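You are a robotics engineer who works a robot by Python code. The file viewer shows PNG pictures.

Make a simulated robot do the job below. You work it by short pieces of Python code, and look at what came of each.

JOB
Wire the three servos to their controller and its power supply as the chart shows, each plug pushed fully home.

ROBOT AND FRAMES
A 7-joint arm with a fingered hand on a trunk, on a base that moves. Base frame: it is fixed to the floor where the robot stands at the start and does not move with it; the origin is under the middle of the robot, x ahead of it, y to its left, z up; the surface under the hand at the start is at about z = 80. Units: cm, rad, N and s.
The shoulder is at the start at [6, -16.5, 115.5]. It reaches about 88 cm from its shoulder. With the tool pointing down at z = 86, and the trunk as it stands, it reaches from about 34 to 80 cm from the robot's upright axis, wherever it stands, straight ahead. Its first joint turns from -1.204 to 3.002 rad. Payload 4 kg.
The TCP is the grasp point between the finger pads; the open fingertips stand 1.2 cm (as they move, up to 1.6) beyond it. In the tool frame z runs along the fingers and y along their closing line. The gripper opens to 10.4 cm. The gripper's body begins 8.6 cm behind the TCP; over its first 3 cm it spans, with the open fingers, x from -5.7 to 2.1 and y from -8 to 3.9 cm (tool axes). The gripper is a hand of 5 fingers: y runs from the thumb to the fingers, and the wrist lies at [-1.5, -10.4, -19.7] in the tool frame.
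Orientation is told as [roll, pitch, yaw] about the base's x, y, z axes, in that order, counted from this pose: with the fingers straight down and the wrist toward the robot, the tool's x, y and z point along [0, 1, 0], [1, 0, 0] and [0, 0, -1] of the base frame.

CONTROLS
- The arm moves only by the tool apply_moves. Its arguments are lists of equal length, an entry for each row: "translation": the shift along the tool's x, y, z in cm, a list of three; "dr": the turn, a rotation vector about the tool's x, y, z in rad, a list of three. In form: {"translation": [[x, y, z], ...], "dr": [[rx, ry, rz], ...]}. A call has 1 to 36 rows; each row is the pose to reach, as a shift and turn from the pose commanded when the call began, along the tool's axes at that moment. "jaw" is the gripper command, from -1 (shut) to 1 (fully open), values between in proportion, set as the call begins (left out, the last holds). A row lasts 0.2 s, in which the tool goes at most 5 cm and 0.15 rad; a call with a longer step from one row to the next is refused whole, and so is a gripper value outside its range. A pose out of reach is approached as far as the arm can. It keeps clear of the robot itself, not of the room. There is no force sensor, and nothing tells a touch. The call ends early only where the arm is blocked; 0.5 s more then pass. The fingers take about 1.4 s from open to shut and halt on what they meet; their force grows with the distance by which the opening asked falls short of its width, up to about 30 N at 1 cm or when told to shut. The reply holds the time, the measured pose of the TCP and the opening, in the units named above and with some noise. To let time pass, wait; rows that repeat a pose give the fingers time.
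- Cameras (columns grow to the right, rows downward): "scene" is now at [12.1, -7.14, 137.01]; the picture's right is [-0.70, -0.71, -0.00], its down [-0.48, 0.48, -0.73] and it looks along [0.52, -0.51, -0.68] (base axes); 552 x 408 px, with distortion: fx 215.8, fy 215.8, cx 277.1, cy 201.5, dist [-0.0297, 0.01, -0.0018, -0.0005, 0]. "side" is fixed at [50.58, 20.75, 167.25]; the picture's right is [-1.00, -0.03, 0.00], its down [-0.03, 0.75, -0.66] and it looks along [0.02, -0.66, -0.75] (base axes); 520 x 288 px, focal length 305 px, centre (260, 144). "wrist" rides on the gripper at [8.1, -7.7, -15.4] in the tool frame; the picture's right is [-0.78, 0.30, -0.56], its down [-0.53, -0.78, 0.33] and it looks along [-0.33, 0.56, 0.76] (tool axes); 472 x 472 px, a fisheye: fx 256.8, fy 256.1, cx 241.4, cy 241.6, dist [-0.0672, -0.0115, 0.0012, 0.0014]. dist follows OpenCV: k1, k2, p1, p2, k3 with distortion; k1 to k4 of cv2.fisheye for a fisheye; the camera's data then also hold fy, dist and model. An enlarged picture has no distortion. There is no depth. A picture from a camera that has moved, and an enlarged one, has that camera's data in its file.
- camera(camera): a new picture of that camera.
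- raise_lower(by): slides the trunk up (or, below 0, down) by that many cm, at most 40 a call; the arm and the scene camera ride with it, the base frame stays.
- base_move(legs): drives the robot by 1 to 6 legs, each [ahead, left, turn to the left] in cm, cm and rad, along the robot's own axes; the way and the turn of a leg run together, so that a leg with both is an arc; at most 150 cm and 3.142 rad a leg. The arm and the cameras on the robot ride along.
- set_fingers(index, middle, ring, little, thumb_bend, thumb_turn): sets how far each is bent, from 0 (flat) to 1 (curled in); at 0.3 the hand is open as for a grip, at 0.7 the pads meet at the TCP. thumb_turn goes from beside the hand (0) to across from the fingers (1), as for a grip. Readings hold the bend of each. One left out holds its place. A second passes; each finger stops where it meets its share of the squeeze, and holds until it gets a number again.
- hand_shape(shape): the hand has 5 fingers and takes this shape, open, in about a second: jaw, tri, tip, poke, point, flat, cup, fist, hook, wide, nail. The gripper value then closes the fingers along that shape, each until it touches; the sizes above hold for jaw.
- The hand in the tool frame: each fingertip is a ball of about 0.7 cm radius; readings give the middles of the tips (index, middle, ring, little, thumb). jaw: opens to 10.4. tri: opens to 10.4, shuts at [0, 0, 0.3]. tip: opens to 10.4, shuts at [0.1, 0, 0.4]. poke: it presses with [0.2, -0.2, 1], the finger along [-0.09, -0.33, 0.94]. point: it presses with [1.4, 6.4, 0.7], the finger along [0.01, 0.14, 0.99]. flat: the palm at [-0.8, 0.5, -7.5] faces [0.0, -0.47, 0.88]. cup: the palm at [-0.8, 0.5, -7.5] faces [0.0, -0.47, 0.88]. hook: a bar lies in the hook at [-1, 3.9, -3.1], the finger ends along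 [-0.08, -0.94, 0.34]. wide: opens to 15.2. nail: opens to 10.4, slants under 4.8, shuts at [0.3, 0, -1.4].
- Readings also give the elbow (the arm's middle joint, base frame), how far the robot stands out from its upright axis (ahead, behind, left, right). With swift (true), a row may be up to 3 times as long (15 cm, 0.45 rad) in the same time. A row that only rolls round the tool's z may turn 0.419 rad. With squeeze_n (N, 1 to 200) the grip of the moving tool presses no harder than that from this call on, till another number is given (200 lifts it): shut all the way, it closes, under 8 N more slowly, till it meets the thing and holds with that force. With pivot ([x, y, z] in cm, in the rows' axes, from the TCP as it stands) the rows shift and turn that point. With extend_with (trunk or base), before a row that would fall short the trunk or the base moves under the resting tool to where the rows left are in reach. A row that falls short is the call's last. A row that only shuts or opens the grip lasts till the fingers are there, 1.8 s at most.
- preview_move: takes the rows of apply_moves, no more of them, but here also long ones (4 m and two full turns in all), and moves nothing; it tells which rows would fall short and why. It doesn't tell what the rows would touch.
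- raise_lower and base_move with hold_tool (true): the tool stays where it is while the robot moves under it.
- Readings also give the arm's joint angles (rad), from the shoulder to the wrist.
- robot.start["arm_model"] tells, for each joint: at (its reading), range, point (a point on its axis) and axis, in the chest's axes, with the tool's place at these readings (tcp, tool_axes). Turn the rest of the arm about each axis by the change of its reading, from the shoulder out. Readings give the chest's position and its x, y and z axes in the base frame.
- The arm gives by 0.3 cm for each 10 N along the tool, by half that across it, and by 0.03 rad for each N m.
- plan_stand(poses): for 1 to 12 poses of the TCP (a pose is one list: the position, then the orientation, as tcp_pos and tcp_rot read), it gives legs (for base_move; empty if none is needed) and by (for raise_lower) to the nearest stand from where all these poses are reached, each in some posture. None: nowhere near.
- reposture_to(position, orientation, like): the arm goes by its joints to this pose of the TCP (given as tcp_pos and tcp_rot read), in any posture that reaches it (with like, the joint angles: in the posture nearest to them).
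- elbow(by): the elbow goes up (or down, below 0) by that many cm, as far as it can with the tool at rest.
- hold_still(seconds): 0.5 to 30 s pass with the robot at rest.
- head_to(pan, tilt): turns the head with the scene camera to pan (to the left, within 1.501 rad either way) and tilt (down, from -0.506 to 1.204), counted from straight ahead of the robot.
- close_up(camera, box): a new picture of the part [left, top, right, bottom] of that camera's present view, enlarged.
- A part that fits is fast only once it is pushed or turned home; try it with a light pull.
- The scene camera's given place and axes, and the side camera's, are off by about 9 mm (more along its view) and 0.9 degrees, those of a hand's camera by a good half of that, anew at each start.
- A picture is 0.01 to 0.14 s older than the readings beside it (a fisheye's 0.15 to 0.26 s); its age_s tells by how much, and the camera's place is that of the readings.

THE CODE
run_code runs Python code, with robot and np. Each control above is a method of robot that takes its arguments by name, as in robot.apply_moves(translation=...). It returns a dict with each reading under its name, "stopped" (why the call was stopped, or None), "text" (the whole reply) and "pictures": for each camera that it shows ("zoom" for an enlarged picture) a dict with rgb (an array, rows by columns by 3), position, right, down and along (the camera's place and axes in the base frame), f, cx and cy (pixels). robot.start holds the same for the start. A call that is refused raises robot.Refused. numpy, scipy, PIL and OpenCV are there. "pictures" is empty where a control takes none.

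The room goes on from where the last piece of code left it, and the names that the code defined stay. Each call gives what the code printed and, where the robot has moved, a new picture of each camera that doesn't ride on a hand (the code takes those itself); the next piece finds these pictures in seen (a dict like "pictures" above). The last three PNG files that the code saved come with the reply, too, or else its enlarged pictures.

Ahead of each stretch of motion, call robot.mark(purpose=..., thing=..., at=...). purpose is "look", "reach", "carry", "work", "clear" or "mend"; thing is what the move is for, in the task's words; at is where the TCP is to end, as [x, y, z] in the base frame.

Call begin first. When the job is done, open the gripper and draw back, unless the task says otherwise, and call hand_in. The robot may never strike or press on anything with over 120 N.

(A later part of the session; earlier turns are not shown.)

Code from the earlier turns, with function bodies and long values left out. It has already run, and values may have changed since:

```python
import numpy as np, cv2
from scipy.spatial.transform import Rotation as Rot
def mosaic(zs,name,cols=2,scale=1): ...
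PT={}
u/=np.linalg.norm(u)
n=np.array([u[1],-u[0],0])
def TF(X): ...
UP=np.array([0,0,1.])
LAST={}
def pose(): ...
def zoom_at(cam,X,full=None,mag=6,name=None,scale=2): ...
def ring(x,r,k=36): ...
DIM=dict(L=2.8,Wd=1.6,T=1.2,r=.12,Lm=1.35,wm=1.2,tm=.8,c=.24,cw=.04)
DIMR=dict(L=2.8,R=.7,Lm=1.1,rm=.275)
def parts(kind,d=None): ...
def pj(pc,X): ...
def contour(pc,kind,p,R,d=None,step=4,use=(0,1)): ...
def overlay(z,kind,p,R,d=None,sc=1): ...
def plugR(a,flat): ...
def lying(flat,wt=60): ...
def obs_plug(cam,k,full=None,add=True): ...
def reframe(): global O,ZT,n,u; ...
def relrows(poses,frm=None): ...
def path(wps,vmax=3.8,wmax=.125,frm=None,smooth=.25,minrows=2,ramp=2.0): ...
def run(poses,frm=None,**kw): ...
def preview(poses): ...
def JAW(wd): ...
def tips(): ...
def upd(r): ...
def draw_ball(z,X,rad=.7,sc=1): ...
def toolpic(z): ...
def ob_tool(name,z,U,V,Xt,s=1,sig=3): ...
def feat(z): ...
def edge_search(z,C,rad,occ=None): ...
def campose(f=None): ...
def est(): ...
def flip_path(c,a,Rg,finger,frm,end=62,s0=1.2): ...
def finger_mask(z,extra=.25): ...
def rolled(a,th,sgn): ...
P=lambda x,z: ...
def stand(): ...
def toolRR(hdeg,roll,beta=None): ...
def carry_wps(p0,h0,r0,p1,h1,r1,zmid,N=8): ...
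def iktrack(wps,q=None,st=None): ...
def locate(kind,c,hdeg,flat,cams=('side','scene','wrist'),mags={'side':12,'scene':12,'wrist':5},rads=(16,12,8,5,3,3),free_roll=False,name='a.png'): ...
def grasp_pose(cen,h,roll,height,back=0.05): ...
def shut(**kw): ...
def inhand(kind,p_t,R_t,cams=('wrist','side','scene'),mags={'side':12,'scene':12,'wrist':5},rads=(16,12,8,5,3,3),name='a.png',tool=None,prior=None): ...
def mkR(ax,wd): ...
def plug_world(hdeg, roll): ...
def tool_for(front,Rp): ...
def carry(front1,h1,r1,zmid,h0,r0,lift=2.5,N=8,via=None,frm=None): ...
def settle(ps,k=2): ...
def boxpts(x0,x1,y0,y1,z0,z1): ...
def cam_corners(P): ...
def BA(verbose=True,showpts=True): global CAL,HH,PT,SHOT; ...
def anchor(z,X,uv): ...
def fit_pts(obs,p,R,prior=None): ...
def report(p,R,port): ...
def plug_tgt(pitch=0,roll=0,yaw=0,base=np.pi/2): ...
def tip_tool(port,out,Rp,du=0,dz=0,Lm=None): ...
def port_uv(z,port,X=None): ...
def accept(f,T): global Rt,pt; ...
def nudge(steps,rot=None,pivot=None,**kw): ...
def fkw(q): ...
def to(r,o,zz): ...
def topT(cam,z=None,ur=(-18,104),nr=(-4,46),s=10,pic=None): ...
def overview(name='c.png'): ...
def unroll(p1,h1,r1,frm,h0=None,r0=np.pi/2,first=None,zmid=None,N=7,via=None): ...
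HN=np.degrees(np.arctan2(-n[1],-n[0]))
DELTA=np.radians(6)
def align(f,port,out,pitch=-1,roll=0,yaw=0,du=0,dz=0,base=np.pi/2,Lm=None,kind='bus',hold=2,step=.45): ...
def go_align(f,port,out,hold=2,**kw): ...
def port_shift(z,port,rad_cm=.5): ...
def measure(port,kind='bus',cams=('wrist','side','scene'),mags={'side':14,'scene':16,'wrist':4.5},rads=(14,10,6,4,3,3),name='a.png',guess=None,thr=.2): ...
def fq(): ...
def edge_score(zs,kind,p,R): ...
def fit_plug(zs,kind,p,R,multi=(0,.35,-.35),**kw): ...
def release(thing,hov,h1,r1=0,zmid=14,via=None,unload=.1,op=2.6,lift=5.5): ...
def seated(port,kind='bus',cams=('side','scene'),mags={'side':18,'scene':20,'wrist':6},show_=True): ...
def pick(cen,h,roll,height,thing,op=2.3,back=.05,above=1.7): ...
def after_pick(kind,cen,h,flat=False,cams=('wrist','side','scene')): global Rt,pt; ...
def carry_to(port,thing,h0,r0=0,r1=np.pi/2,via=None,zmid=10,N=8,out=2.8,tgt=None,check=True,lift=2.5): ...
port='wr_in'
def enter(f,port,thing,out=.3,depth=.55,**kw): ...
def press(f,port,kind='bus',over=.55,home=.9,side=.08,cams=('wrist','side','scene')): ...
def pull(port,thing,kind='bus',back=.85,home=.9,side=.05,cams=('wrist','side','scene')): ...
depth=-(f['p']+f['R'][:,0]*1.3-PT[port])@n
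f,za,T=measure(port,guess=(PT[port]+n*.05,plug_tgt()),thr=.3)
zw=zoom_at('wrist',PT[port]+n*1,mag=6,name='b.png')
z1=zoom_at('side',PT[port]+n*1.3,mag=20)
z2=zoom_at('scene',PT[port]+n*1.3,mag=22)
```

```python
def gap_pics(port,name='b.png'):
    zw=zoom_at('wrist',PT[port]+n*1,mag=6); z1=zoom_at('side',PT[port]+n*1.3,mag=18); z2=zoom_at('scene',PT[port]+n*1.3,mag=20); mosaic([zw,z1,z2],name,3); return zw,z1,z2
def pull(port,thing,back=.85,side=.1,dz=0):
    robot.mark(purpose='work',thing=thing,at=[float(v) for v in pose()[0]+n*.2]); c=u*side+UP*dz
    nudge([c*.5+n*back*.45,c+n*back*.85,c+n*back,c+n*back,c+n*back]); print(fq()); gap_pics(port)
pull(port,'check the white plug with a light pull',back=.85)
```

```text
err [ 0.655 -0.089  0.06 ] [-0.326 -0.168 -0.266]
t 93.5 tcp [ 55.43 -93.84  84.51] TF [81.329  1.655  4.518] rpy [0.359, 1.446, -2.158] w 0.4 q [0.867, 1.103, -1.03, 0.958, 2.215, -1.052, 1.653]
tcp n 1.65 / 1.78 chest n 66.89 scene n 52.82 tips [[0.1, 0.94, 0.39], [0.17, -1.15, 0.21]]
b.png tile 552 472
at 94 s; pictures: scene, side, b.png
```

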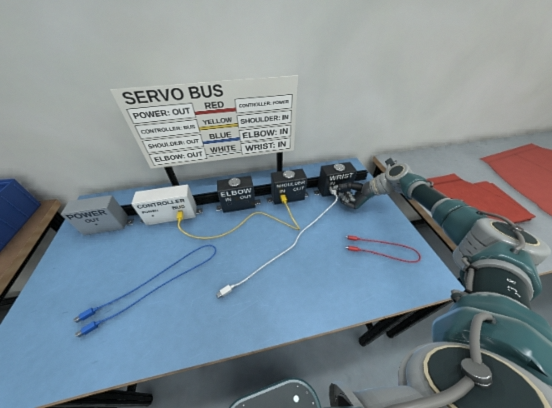

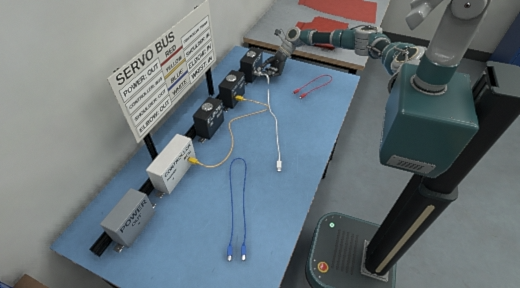

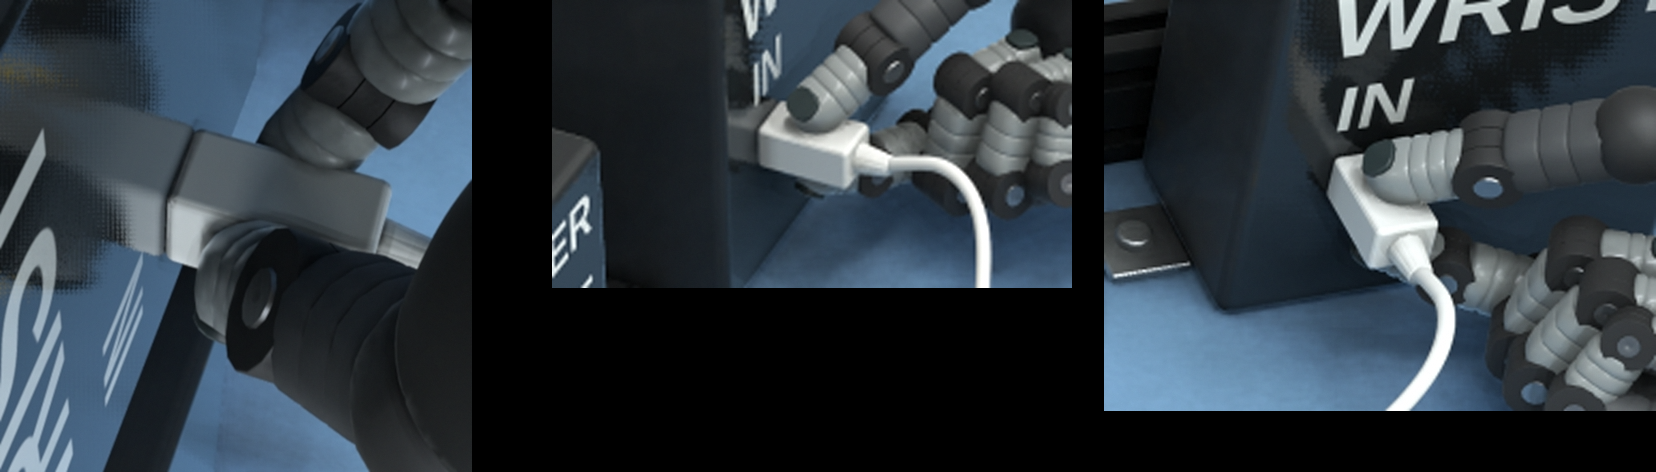

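```python
pt=np.array([1.3,-.1,1.25]); Rt=mkR([.848,0,.53],[.53,.05,-.846])
port='sh_in'; G=tool_for(PT[port]+n*.4,plug_tgt()); p,R=pose()
wps=[(p+n*.8+u*1.7,R),(p+n*1.8+u*2.9+UP*1.3,R),(p+n*2.6+u*2.9+UP*6.5,R),(G[0]+n*2.6+u*4+UP*6.5,G[1]),(G[0]+n*1.5+u*2.9+UP*.8,G[1]),(G[0]+n*.6+u*1.5+UP*.1,G[1])]
ps=[(p-n*.05,R),(p-n*.05+u*.1,R)]+path(wps,frm=(p-n*.05+u*.1,R),vmax=2.6,smooth=.15,ramp=1.5)+[(G[0]+n*.25+u*.7,G[1]),(G[0]+u*.15,G[1]),G,G]
print([tuple(np.round(TF(a),1).tolist()) for a,b in ps])
robot.mark(purpose='mend',thing='yellow plug in SHOULDER: IN, not yet home',at=[float(v) for v in G[0]])
run(ps,frm=(p,R),jaw=JAW(2.7)); print([TF(x)-TF(PT[port]) for x in tips()[[0,4]]],fq())
gap_pics(port); z1=zoom_at('side',PT['wr_in']+n*1.3,mag=14); z2=zoom_at('scene',PT[port]+n*6+u*8,mag=5); mosaic([z1,z2],'a.png',2,1.3)
```

```text
[(81.3, 1.6, 4.5), (81.4, 1.6, 4.5), (82.4, 2.1, 4.6), (83.9, 3.2, 5.7), (84.2, 3.8, 8.0), (84.0, 4.2, 10.3), (82.1, 4.3, 11.0), (79.6, 4.4, 11.0), (77.0, 4.5, 11.0), (74.5, 4.5, 11.0), (71.9, 4.6, 11.0), (69.4, 4.7, 11.0), (67.0, 4.7, 10.8), (65.8, 4.4, 9.2), (65.3, 3.9, 6.7), (64.4, 3.2, 4.9), (63.6, 2.8, 4.6), (62.8, 2.4, 4.5), (62.3, 2.2, 4.5), (62.1, 2.2, 4.5), (62.1, 2.2, 4.5)]
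err [-0.014  0.314 -0.031] [ 0.106 -0.083  0.221]
t 98.9 tcp [ 62.21 -75.58  84.43] TF [61.862  2.296  4.438] rpy [0.572, 1.523, -1.942] w 2.85 q [0.874, 1.052, -1.171, 1.449, 1.993, -0.642, 2.121]
[array([-0.084,  2.076, -2.272]), array([-0.321,  2.181,  2.121])] tcp n 2.30 / 2.40 chest n 66.85 scene n 52.77 tips [[0.04, 2.15, 0.35], [-0.06, -2.25, 0.32]]
b.png tile 552 472
a.png tile 552 411
at 99 s; pictures: scene, side, b.png, a.png
```

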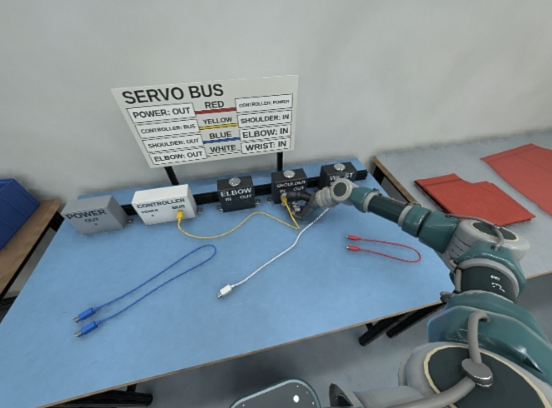

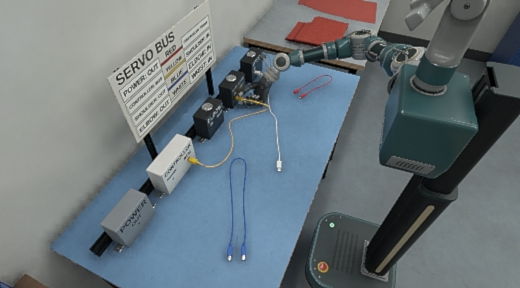

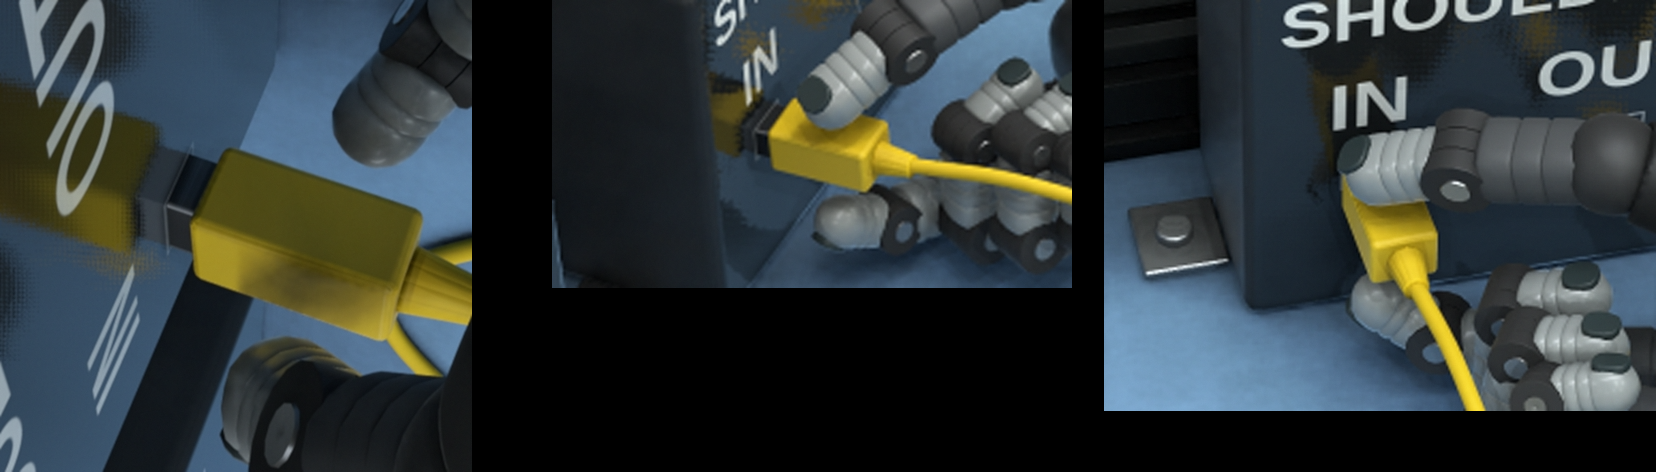

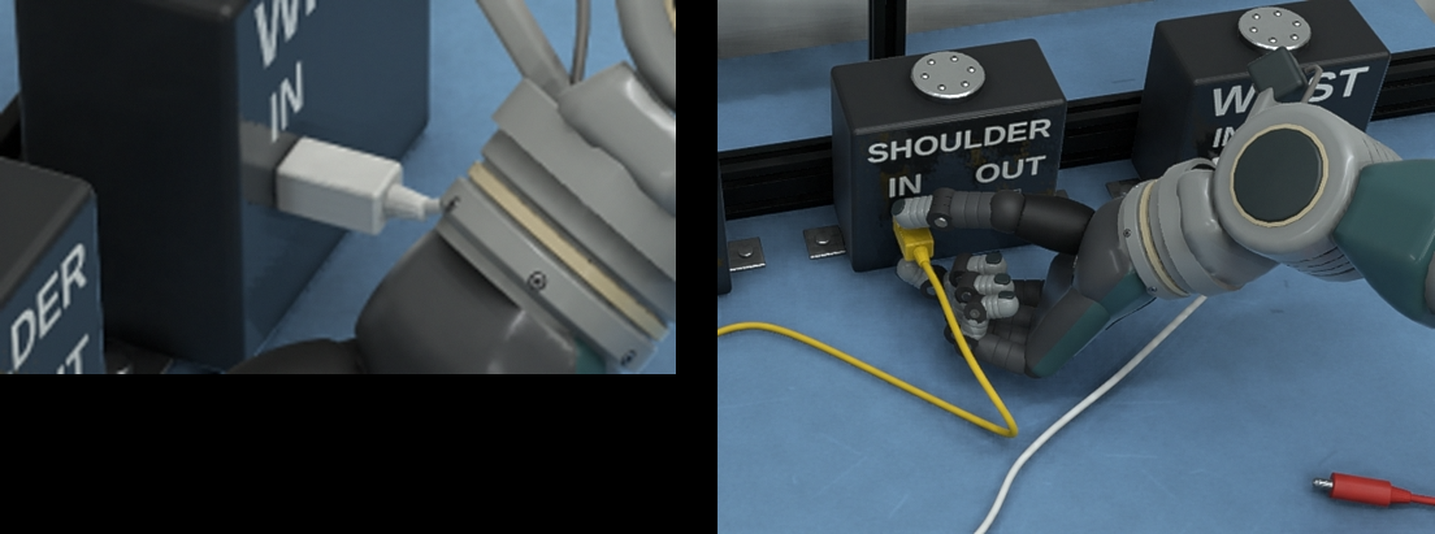

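```python
nudge([u*.2,u*.2]); shut()
f,za,T=measure(port,guess=(PT[port]+n*.4,plug_tgt()),name='b.png')
robot.mark(purpose='mend',thing='press the yellow plug fully into SHOULDER: IN',at=[float(v) for v in pose()[0]-n*.5])
a_=f['R'][:,0]; c=u*((a_@u)*2.3-.12)+UP*(a_[2]*2.3+.05); print(c@u,c[2])
nudge([c*.6-n*.2,c-n*.4,c-n*.5,c-n*.5,c-n*.5]); print(fq())
f,za,T=measure(port,guess=(PT[port]+n*.3,plug_tgt())); gap_pics(port,'c.png')
```

```text
err [-0.114  0.125  0.17 ] [-0.056  0.013  0.115]
t 100.1 tcp [ 62.02 -75.64  84.6 ] TF [61.989  2.449  4.608] rpy [0.575, 1.522, -1.937] w 2.85 q [0.873, 1.059, -1.168, 1.454, 1.995, -0.644, 2.121]
t 101.8 tcp [ 62.03 -75.65  84.57] TF [61.995  2.436  4.578] rpy [0.556, 1.522, -1.958] w 0.63 q [0.874, 1.059, -1.169, 1.454, 1.993, -0.644, 2.121]
[[0.16, 0.99, 0.38], [-0.83, -0.27, -5.27], [-2.44, -0.74, -6.08], [-3.56, -0.72, -6.69], [-0.06, -1.1, 0.17]] [0.67, 0.97, 0.99, 1.0, 0.67, 1.0]
   wrist shift cm [-0.073 -0.024] 0.3
   side shift cm [-0.029 -0.008] 0.38
   scene shift cm [0.076 0.024] 0.45
tip vs port: right 0.01 out -0.77 up -0.01 | yaw(left+) 0.5 pitch(up+) -0.7 roll(right side up+) -1.9
  rms 0.8 147 moved in hand [ 0.179  0.134 -0.105]
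b.png tile 552 472
-0.13967542860099033 0.02184711328511139
err [-0.356  0.06  -0.132] [-0.001  0.273  0.338]
t 103.0 tcp [ 62.19 -75.65  84.46] TF [61.934  2.288  4.468] rpy [0.469, 1.52, -2.039] w 0.63 q [0.878, 1.047, -1.169, 1.438, 1.993, -0.656, 2.119]
tcp n 2.29 / 2.31 chest n 67.07 scene n 52.94 tips [[0.1, 1.16, 0.38], [-0.14, -1.0, 0.21]]
   wrist shift cm [ 0.072 -0.095] 0.28
   side shift cm [-0.02  -0.017] 0.37
   scene shift cm [0.077 0.022] 0.44
tip vs port: right 0.08 out -1.00 up 0.10 | yaw(left+) -2.7 pitch(up+) 3.8 roll(right side up+) -1.8
  rms 0.92 143 moved in hand [ 0.346 -0.017 -0.09 ]
a.png tile 552 472
c.png tile 552 472
at 103 s; pictures: scene, side, b.png, a.png, c.png
```

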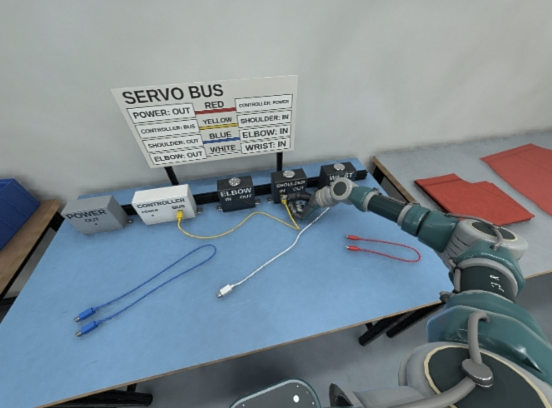

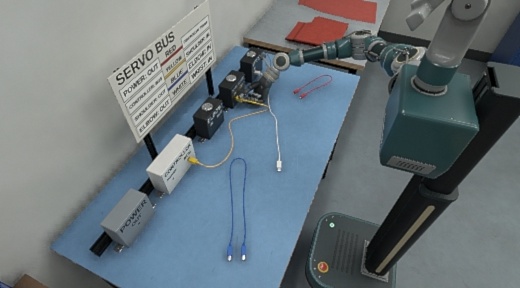

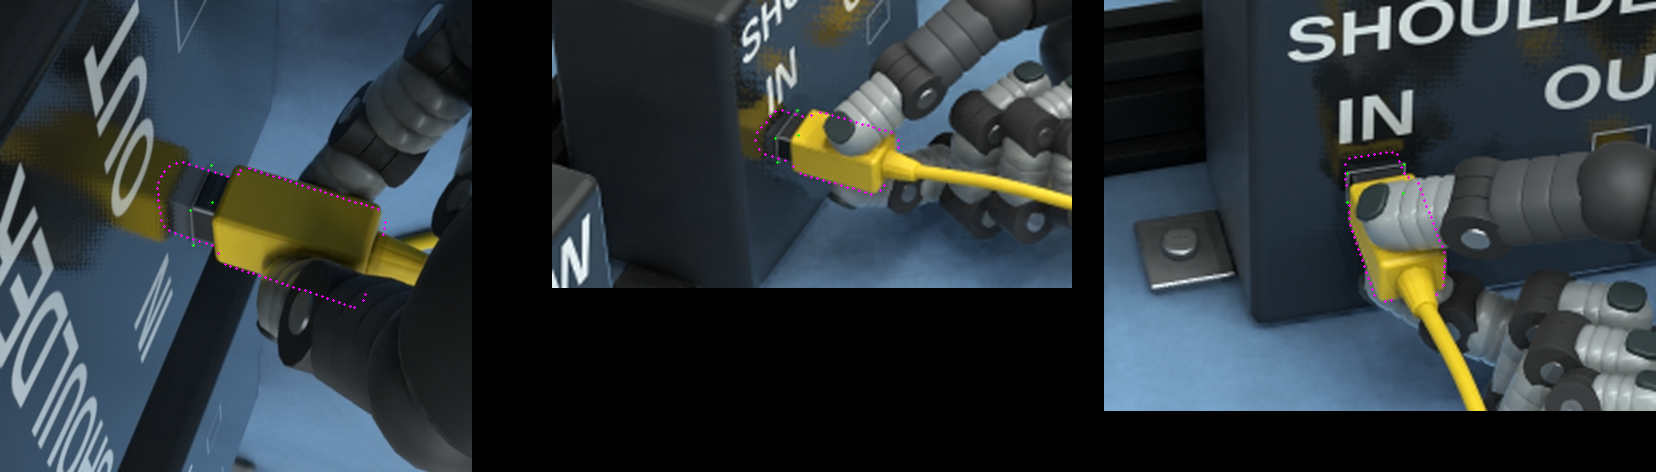

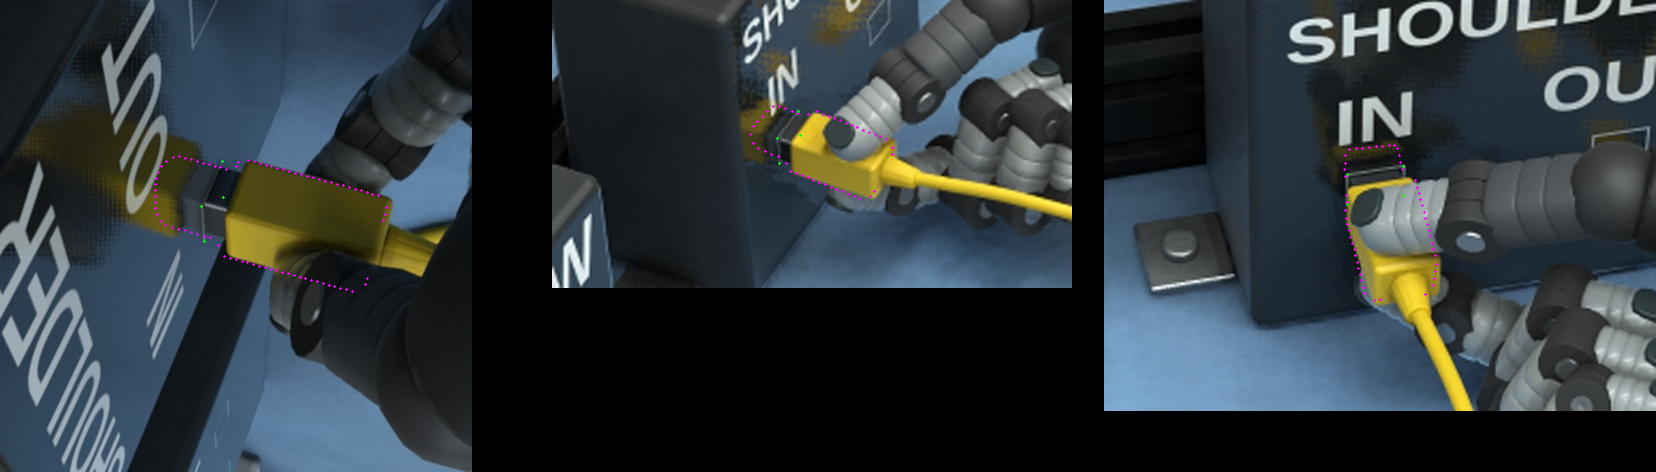

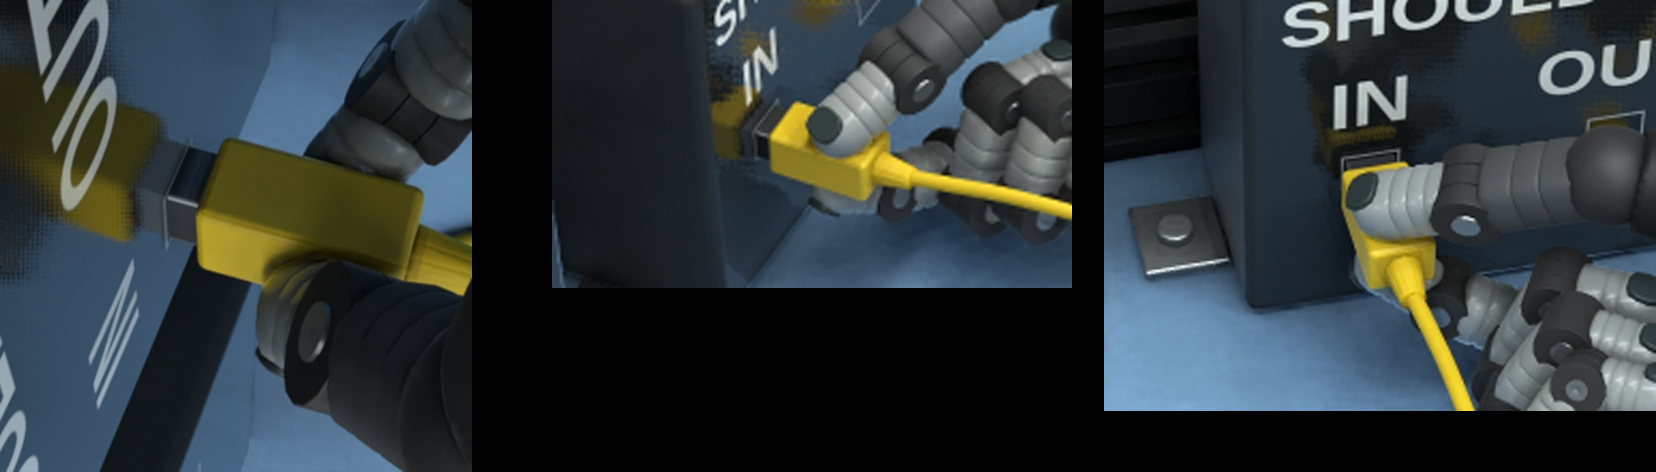

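```python
def state(port,name='a.png'):
    f,za,T=measure(port,guess=(PT[port]+n*.35,plug_tgt()),name=None); gap_pics(port,name); return f
nudge([UP*.12+u*.06,UP*.24+u*.12,UP*.34+u*.14,UP*.34+u*.14,UP*.34+u*.14]); print(fq()); f=state(port)
```

```text
err [ 0.043  0.13  -0.16 ] [ 0.057  0.22  -0.063]
t 104.1 tcp [ 62.18 -75.65  84.64] TF [61.938  2.297  4.648] rpy [0.394, 1.519, -2.115] w 0.64 q [0.881, 1.051, -1.169, 1.442, 1.991, -0.663, 2.126]
tcp n 2.30 / 2.29 chest n 67.03 scene n 52.86 tips [[0.1, 1.16, 0.38], [-0.14, -1.0, 0.21]]
   wrist shift cm [0.017 0.012] 0.27
   side shift cm [-0.037 -0.002] 0.35
   scene shift cm [0.076 0.025] 0.42
tip vs port: right 0.06 out -0.93 up 0.04 | yaw(left+) -1.5 pitch(up+) 0.7 roll(right side up+) -2.0
  rms 0.89 140 moved in hand [ 0.275  0.184 -0.127]
a.png tile 552 472
at 104 s; pictures: scene, side, a.png
```

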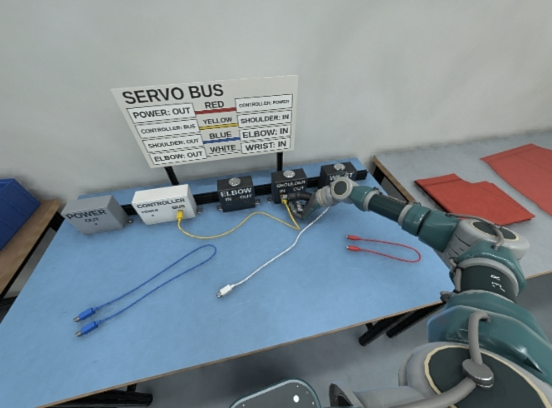

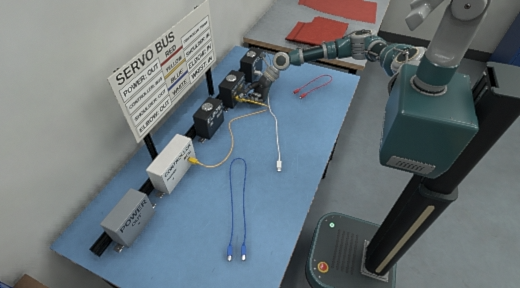

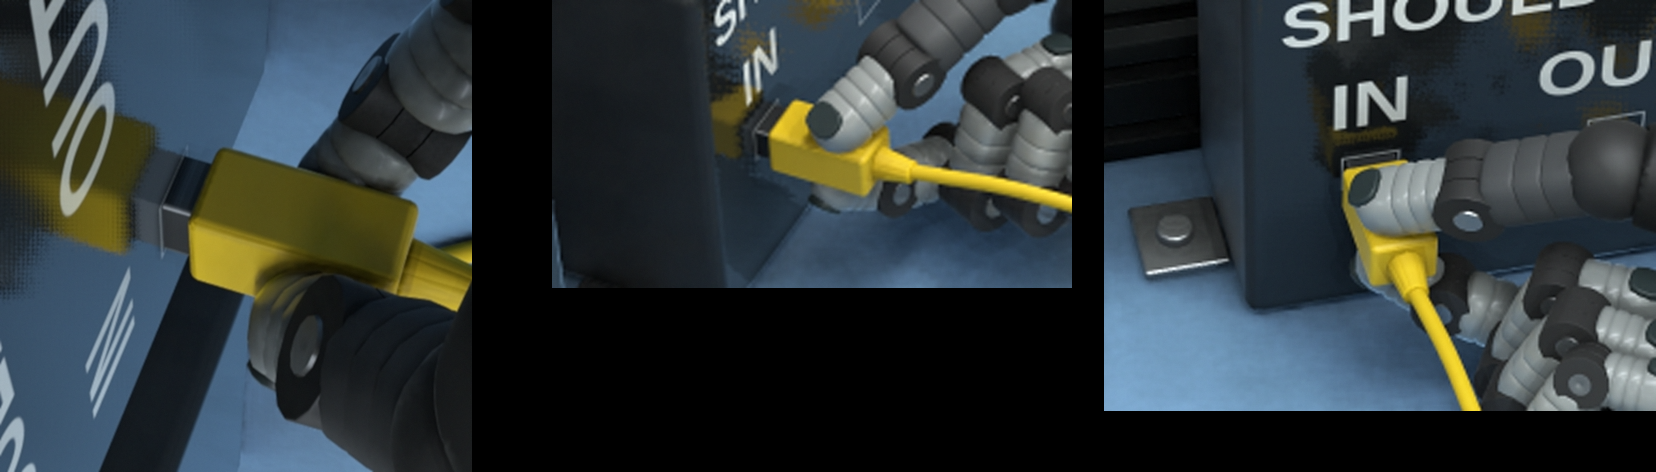

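```python
nudge([-n*.15+UP*.04+u*.04,-n*.3+UP*.08+u*.06,-n*.45+UP*.12+u*.06,-n*.45+UP*.12+u*.06,-n*.45+UP*.12+u*.06]); print(fq()); f=state(port)
```

```text
err [-0.004  0.026 -0.07 ] [ 0.03   0.048 -0.001]
t 105.4 tcp [ 62.57 -75.85  84.69] TF [61.975  1.86   4.698] rpy [0.375, 1.519, -2.134] w 0.78 q [0.888, 1.04, -1.166, 1.422, 1.995, -0.675, 2.117]
tcp n 1.86 / 1.92 chest n 67.08 scene n 52.91 tips [[0.1, 1.16, 0.38], [0.08, -0.93, 0.17]]
   wrist shift cm [0. 0.] 0.08
   side shift cm [-0.037 -0.002] 0.05
   scene shift cm [0.076 0.025] 0.16
tip vs port: right -0.06 out -1.25 up 0.05 | yaw(left+) 3.5 pitch(up+) 2.2 roll(right side up+) -4.6
  rms 0.95 127 moved in hand [ 0.143  0.245 -0.066]
a.png tile 552 472
at 105 s; pictures: scene, side, a.png
```

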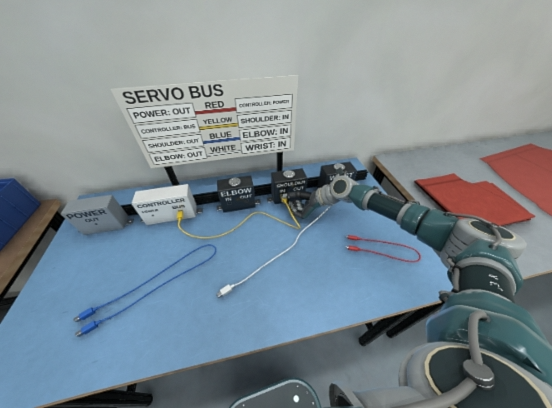

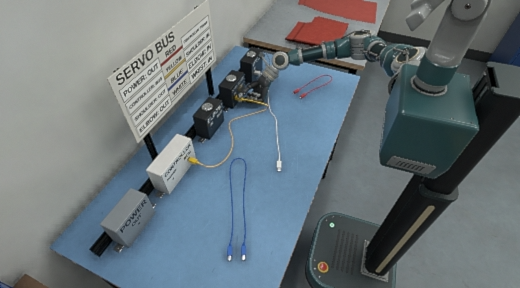

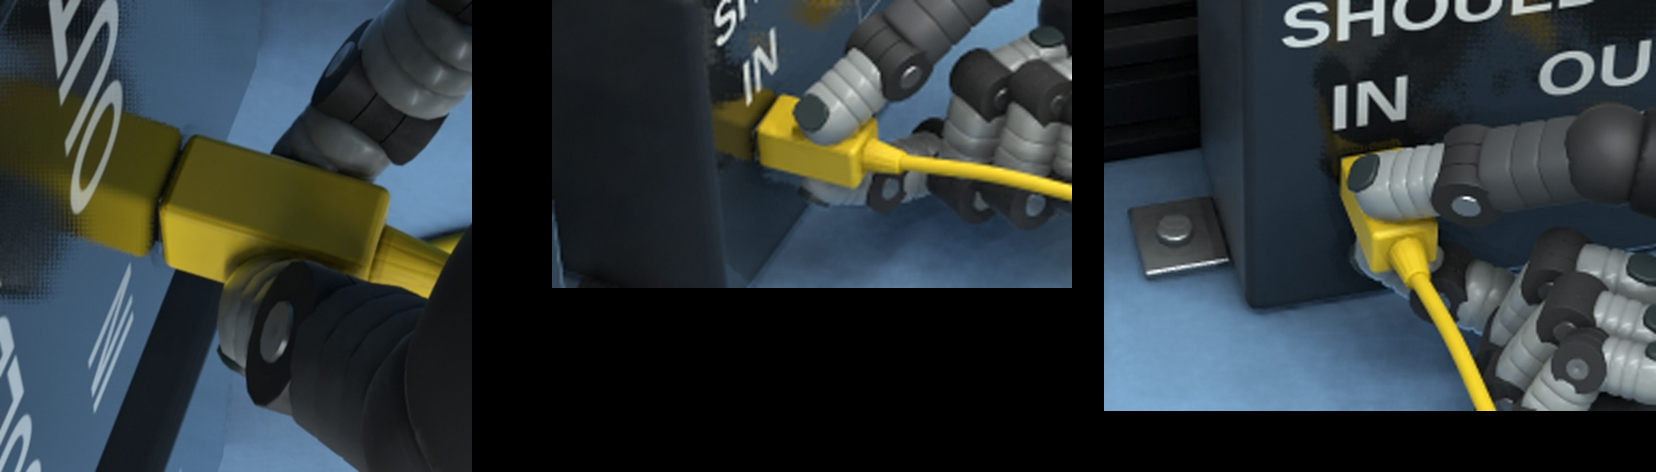

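```python
nudge([-n*.2-u*.05,-n*.35-u*.08,-n*.35-u*.08,-n*.35-u*.08]); print(fq()); gap_pics(port,'a.png')
pull(port,'check the yellow plug with a light pull',back=.8,side=.05,dz=-.2)
```

```text
err [-0.314  0.099 -0.07 ] [-0.063  0.113 -0.002]
t 106.3 tcp [ 62.61 -75.81  84.62] TF [61.923  1.839  4.628] rpy [0.355, 1.517, -2.154] w 0.78 q [0.89, 1.033, -1.164, 1.412, 1.997, -0.681, 2.114]
tcp n 1.84 / 1.80 chest n 67.02 scene n 53.03 tips [[0.1, 1.16, 0.38], [-0.09, -1.07, 0.21]]
a.png tile 552 472
err [ 0.719 -0.247  0.27 ] [-0.135 -0.481 -0.159]
t 107.4 tcp [ 62.57 -75.8   84.69] TF [61.929  1.879  4.698] rpy [0.516, 1.519, -1.996] w 0.76 q [0.88, 1.047, -1.162, 1.436, 1.991, -0.66, 2.121]
tcp n 1.88 / 1.89 chest n 66.82 scene n 52.72 tips [[0.1, 1.16, 0.38], [0.08, -1.01, 0.21]]
b.png tile 552 472
at 107 s; pictures: scene, side, a.png, b.png
```

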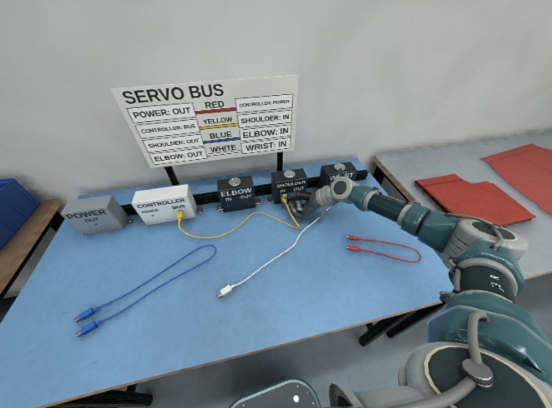

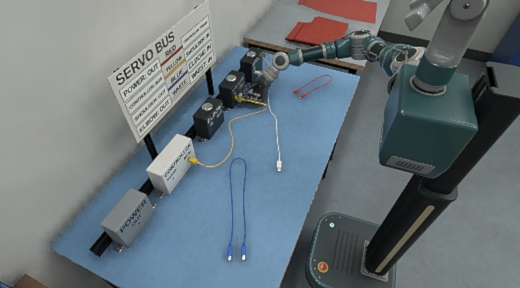

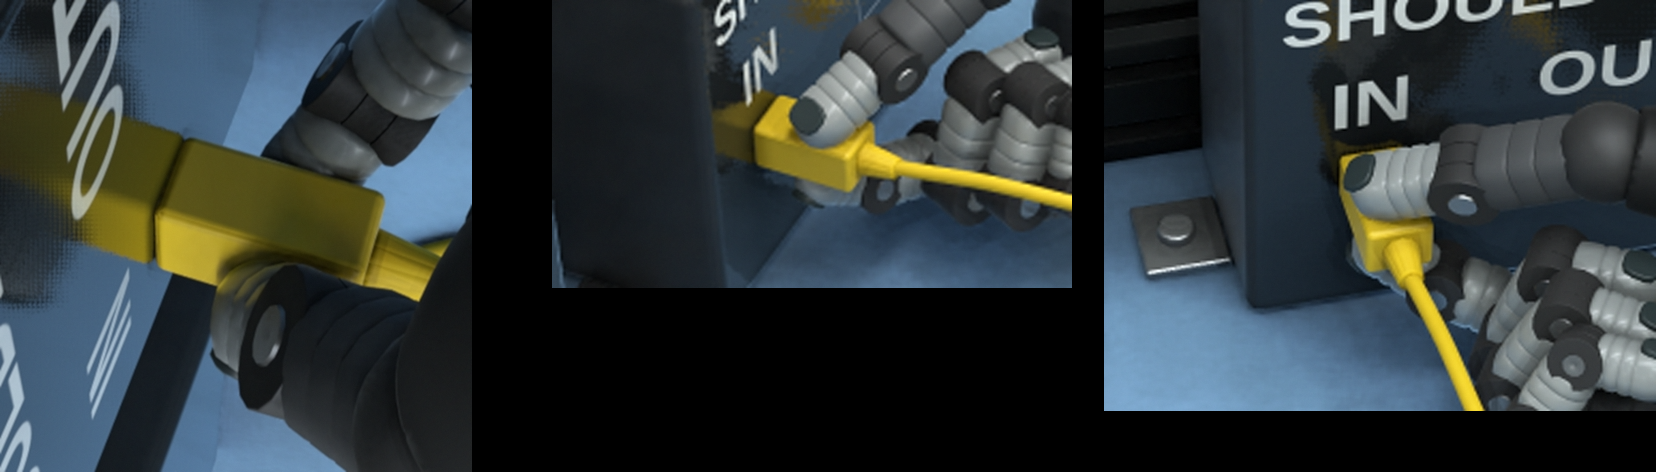

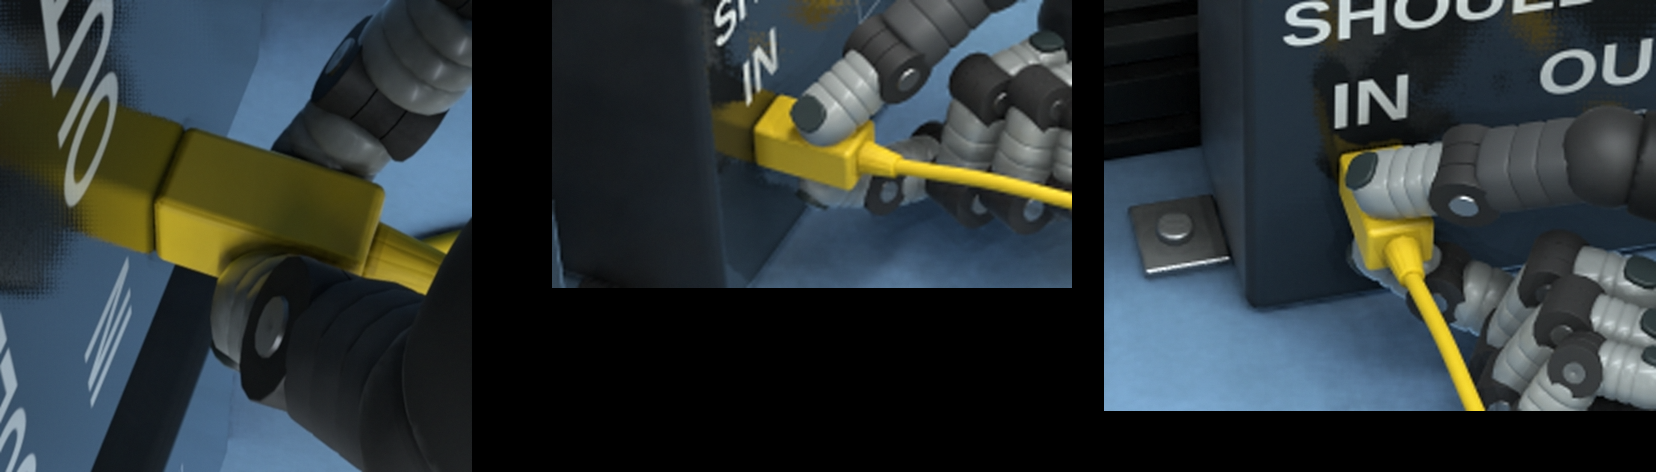

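```python
cb,hb,f=locate('bus',PT['b1'],94.5,False,cams=('side','scene'),rads=(10,6,4,3),mags={'side':12,'scene':9})
g=grasp_pose(cb,hb,-DELTA,.92); hov=g[0]+UP*5
q=iktrack(unroll(hov,hb,-DELTA,pose(),first=[n*3+u*3+UP*5.5],zmid=ZT+14)+[g])
```

```text
centre [ 60.679 -13.172  80.737] TF [ 4.683 27.35   0.745] heading 94.0 pitch -0.1 roll 90.4 rms 0.54 182
a.png tile 552 411
[65.  5. 10.] [ 0.89  1.22 -1.13  1.58  2.04 -0.71  2.15] 0.0 elbow [92. 46. 28.]
[56.  8. 12.] [ 1.08  1.11 -1.2   1.72  1.74 -0.94  2.29] 0.0 elbow [90. 42. 29.]
[48. 11. 14.] [ 1.23  0.94 -1.28  1.81  1.55 -1.13  2.32] 0.0 elbow [86. 37. 29.]
[39. 14. 14.] [ 1.34  0.72 -1.36  1.85  1.38 -1.24  2.28] 0.0 elbow [80. 32. 30.]
[31. 18. 14.] [ 1.4   0.48 -1.46  1.85  1.21 -1.27  2.21] 0.0 elbow [73. 28. 31.]
[22. 21. 12.] [ 1.42  0.26 -1.56  1.8   1.   -1.22  2.1 ] 0.0 elbow [65. 26. 31.]
[13. 24.  9.] [ 1.39  0.05 -1.67  1.69  0.77 -1.08  1.99] 0.0 elbow [58. 26. 30.]
[ 5. 27.  6.] [ 1.32 -0.14 -1.77  1.51  0.5  -0.83  1.89] 0.0 elbow [52. 28. 27.]
[ 5. 27.  1.] [ 1.22 -0.15 -1.82  1.43  0.4  -0.77  1.91] 0.0 elbow [52. 29. 24.]
at 107 s; pictures: a.png
```

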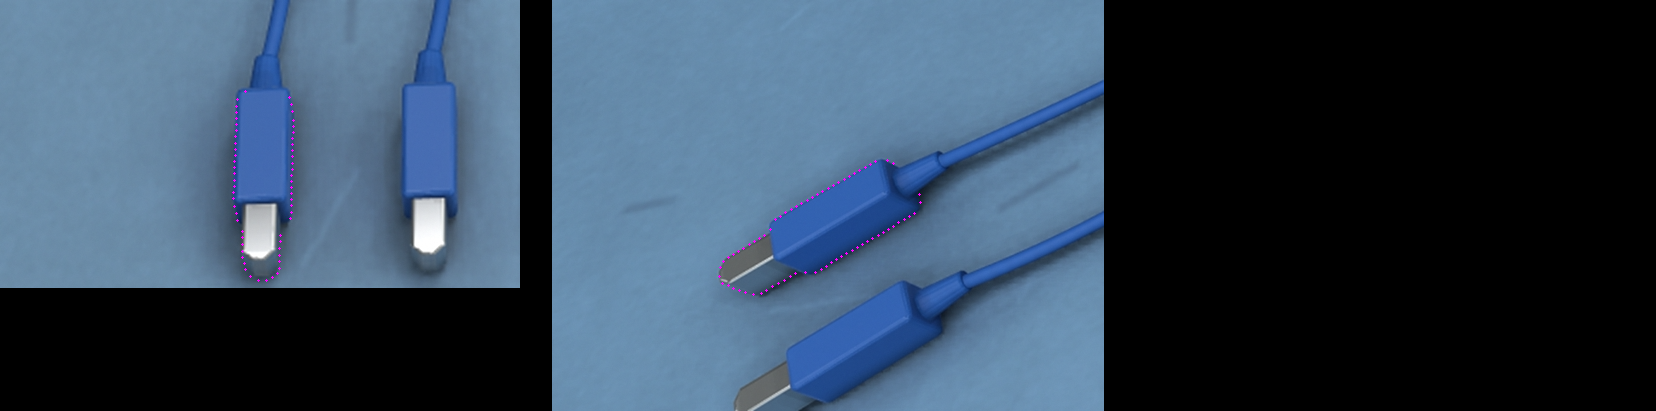

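```python
def release(thing,hov,h1,r1=0,zmid=14,via=None,unload=.1,op=2.6,lift=5.5,nxt=None):
    p,R=pose(); frm=(p,R)
    wps=unroll(hov,h1,r1,frm,first=[n*.8+u*1.7,n*1.8+u*2.9+UP*1.3,n*3+u*3+UP*lift],zmid=ZT+zmid,via=via)
    ps=[(p-n*unload,R),(p-n*unload+u*.1,R)]+path(wps,frm=(p-n*unload+u*.1,R),vmax=3.8,wmax=.135,smooth=.15)
    r=robot.preview_move(**relrows(ps[::-1][::2][::-1])); print(len(ps),r['text'][:200]); assert 'every row is in reach' in r['text']
    robot.mark(purpose='clear',thing=thing,at=[float(v) for v in hov])
    return run(ps,frm=frm,jaw=JAW(op))
release('yellow plug in SHOULDER: IN',hov,hb,-DELTA); print(TF(LAST['elbow']))
assert TF(LAST['elbow'])[2]>17
pick(cb,hb,-DELTA,.92,'blue cable, first plug')
f=after_pick('bus',cb,hb,cams=('wrist','side'))
```

```text
26 every row is in reach
fingertips at the last pose, as now bent (base frame): [[61.7, -13.2, 86.3], [60.2, -17.4, 90.9], [60.2, -19.3, 90.7], [60.1, -20.5, 90.4], [59.6, -13.5, 86.3]]
err [ 0.102 -0.219  0.304] [ 0.106 -0.296 -0.251]
t 113.2 tcp [ 60.81 -13.65  86.5 ] TF [ 5.076 27.048  6.508] rpy [0.56, -0.11, 0.066] w 2.36 q [1.182, -0.122, -1.623, 1.52, 0.456, -0.918, 1.714]
[52.912 29.06  22.248]
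reading vs camera pose [ 0.027  0.212 -0.11 ] [ 0.084  0.032 -0.065]
err [-0.048 -0.039  0.274] [ 0.163 -0.292  0.042]
t 114.6 tcp [ 60.66 -13.47  81.47] TF [ 4.966 27.255  1.478] rpy [0.561, -0.11, 0.071] w 2.2 q [1.047, -0.124, -1.623, 1.443, 0.351, -0.853, 1.669]
tips-centre [[ 1.909  0.065  0.663]
 [-1.979 -0.304  0.304]] elbow [52.771 31.646 18.568]
t 116.9 tcp [ 60.66 -13.56  81.34] TF [ 5.049 27.221  1.348] rpy [0.562, -0.109, 0.071] w 0.61 q [1.042, -0.122, -1.623, 1.443, 0.349, -0.85, 1.667]
[[0.05, 0.92, 0.34], [-0.77, -0.3, -5.76], [-2.48, -0.56, -6.46], [-3.66, -0.69, -6.95], [0.16, -1.3, 0.25]] [0.67, 1.0, 1.0, 1.0, 0.66, 1.0]
('wrist', 'side') front [ 60.284 -11.67   80.889] TF [ 3.443 28.285  0.897] in tool [ 1.329 -0.24   1.343] axis [ 0.837 -0.022  0.546] wide [ 0.546  0.083 -0.834] rms 0.74 116 sd [0.007 0.007 0.014] [0.446 0.387 0.279]
   heading 95.3 pitch -1.0 roll 88.7
a.png tile 520 472
tips in plug [[-1.718  0.235  1.154]
 [-1.624  0.181 -1.068]]
at 117 s; pictures: scene, side, a.png
```

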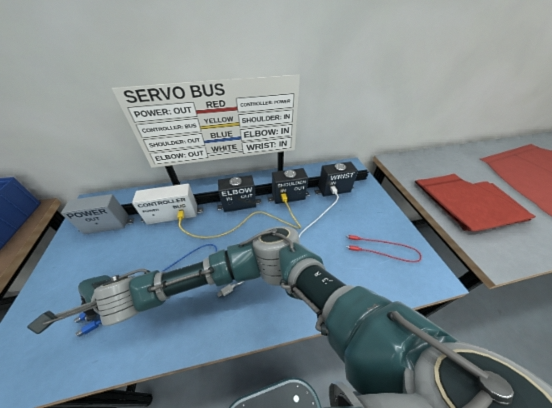

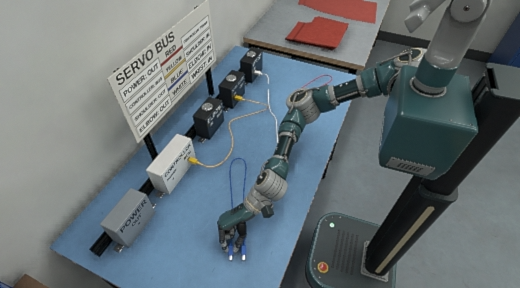

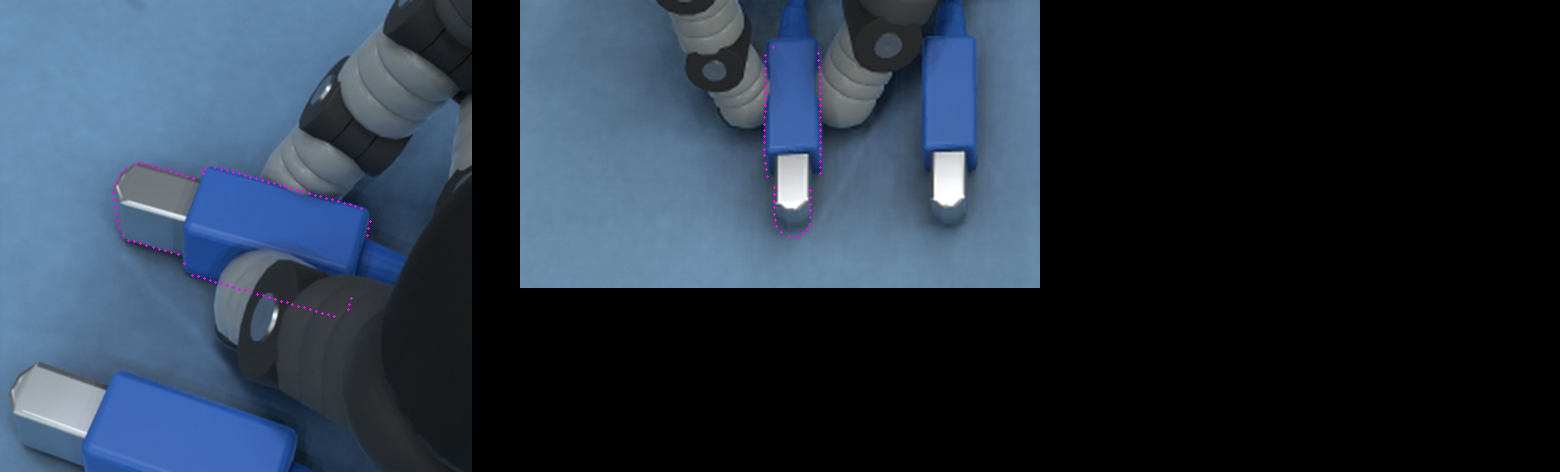

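```python
port='el_in'; pt=np.array([1.25,-.18,1.33]); Rt=mkR([.842,0,.54],[.54,.07,-.84])
def carry(front1,h1,r1,zmid,h0,r0,lift=2.5,N=8,via=None,frm=None,pw=1.0):
    p,R=frm or pose(); f0=p+R@pt; Rp0=R@Rt; E=Rot.from_matrix(Rp0@plug_world(h0,r0).T).as_rotvec()
    out=[(p+UP*lift,R)]; f0=f0+UP*lift
    for t in np.linspace(0,1,N+1)[1:]:
        f_=f0*(1-t)+front1*t; f_[2]+=(zmid-(f0[2]+front1[2])/2)*np.sin(np.pi*t); s=t**pw
        if via is not None: f_=f_+via*np.sin(np.pi*t)
        out.append(tool_for(f_,Rot.from_rotvec(E*(1-t)).as_matrix()@plug_world(h0+(h1-h0)*s,r0+(r1-r0)*s)))
    return out
wps=carry(PT[port]+n*5.5+UP*1.8,HN,np.pi/2,ZT+10,hb,0,via=-n*4+u*2,pw=1.2)+[tool_for(PT[port]+n*2.8+UP*.3,plug_tgt(-1,.5))]
iktrack(wps); ps=path(wps,vmax=3.4,wmax=.13); print(len(ps)); r=robot.preview_move(**relrows(ps)); print(r['text'])
```

```text
[ 5. 27.  4.] [ 1.08 -0.1  -1.6   1.49  0.4  -0.89  1.66] 0.0 elbow [53. 31. 20.]
[11. 23.  6.] [ 1.14  0.02 -1.51  1.59  0.55 -1.03  1.7 ] 0.0 elbow [57. 29. 21.]
[17. 19.  8.] [ 1.16  0.13 -1.41  1.64  0.72 -1.17  1.78] 0.0 elbow [61. 28. 23.]
[22. 16. 10.] [ 1.17  0.23 -1.31  1.64  0.87 -1.29  1.89] 0.0 elbow [64. 28. 23.]
[27. 13. 10.] [ 1.14  0.33 -1.2   1.63  0.99 -1.35  2.03] 0.0 elbow [68. 29. 23.]
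[32. 11. 10.] [ 1.07  0.43 -1.1   1.63  1.09 -1.36  2.21] 0.0 elbow [71. 31. 21.]
[36. 10.  9.] [ 0.96  0.54 -0.99  1.67  1.15 -1.28  2.41] 0.0 elbow [75. 33. 19.]
[40.  8.  8.] [ 0.79  0.64 -0.88  1.73  1.14 -1.12  2.64] 0.0 elbow [78. 37. 17.]
[43.  7.  6.] [ 0.57  0.69 -0.75  1.79  1.04 -0.88  2.89] 0.0 elbow [80. 42. 14.]
[43.  5.  5.] [ 0.61  0.64 -0.76  1.66  1.09 -0.88  2.8 ] 0.0 elbow [79. 41. 14.]
25
every row is in reach
fingertips at the last pose, as now bent (base frame): [[67.5, -57.3, 83.9], [62.0, -60.1, 85.6], [60.5, -59.1, 85.9], [59.4, -58.5, 85.9], [67.5, -57.2, 86.1]]
at 117 s; pictures: scene, side
```

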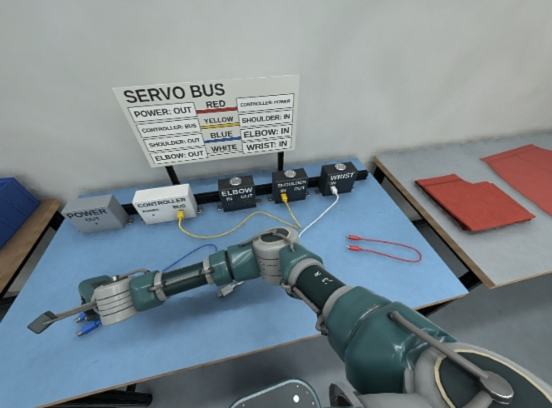

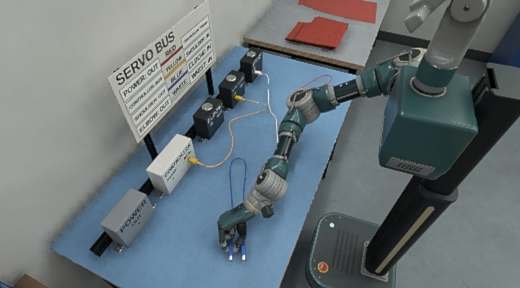

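```python
frm=est(); wps=carry(PT[port]+n*5.5+UP*1.8,HN,np.pi/2,ZT+10,hb,0,via=-n*4+u*2,pw=1.2,frm=frm)+[tool_for(PT[port]+n*2.8+UP*.3,plug_tgt(-1,.5))]
robot.mark(purpose='carry',thing='blue plug to ELBOW: IN',at=[float(v) for v in wps[-1][0]])
run(settle(path(wps,frm=frm,vmax=3.4,wmax=.13)),frm=frm); print(LAST['fingertips'],'elbow',TF(LAST['elbow']))
f,za,T=measure(port,rads=(18,12,8,5,3,3)); overview()
```

```text
reading vs camera pose [-0.104  0.136 -0.003] [0.067 0.129 0.041]
err [ 0.112  0.045 -0.063] [-0.381 -0.151  0.175]
t 123.0 tcp [ 67.24 -57.49  84.67] TF [43.214  4.492  4.678] rpy [0.422, 1.486, -2.104] w 0.29 q [0.614, 0.623, -0.761, 1.669, 1.058, -0.901, 2.815]
[[0.78, 0.12, 0.23], [-0.79, -0.2, -5.92], [-2.5, -0.37, -6.62], [-3.71, -0.57, -7.05], [-0.88, 0.05, -0.2]] elbow [78.415 40.816 13.228]
   wrist shift cm [0.089 0.107] 0.88
   side shift cm [-0.021 -0.006] 0.81
   scene shift cm [0.057 0.024] 0.99
tip vs port: right -0.62 out 1.90 up 0.08 | yaw(left+) 10.2 pitch(up+) -13.0 roll(right side up+) 13.2
  rms 0.93 99 moved in hand [-0.478 -0.073  0.025]
a.png tile 552 472
c.png tile 1220 500
at 123 s; pictures: scene, side, a.png, c.png
```

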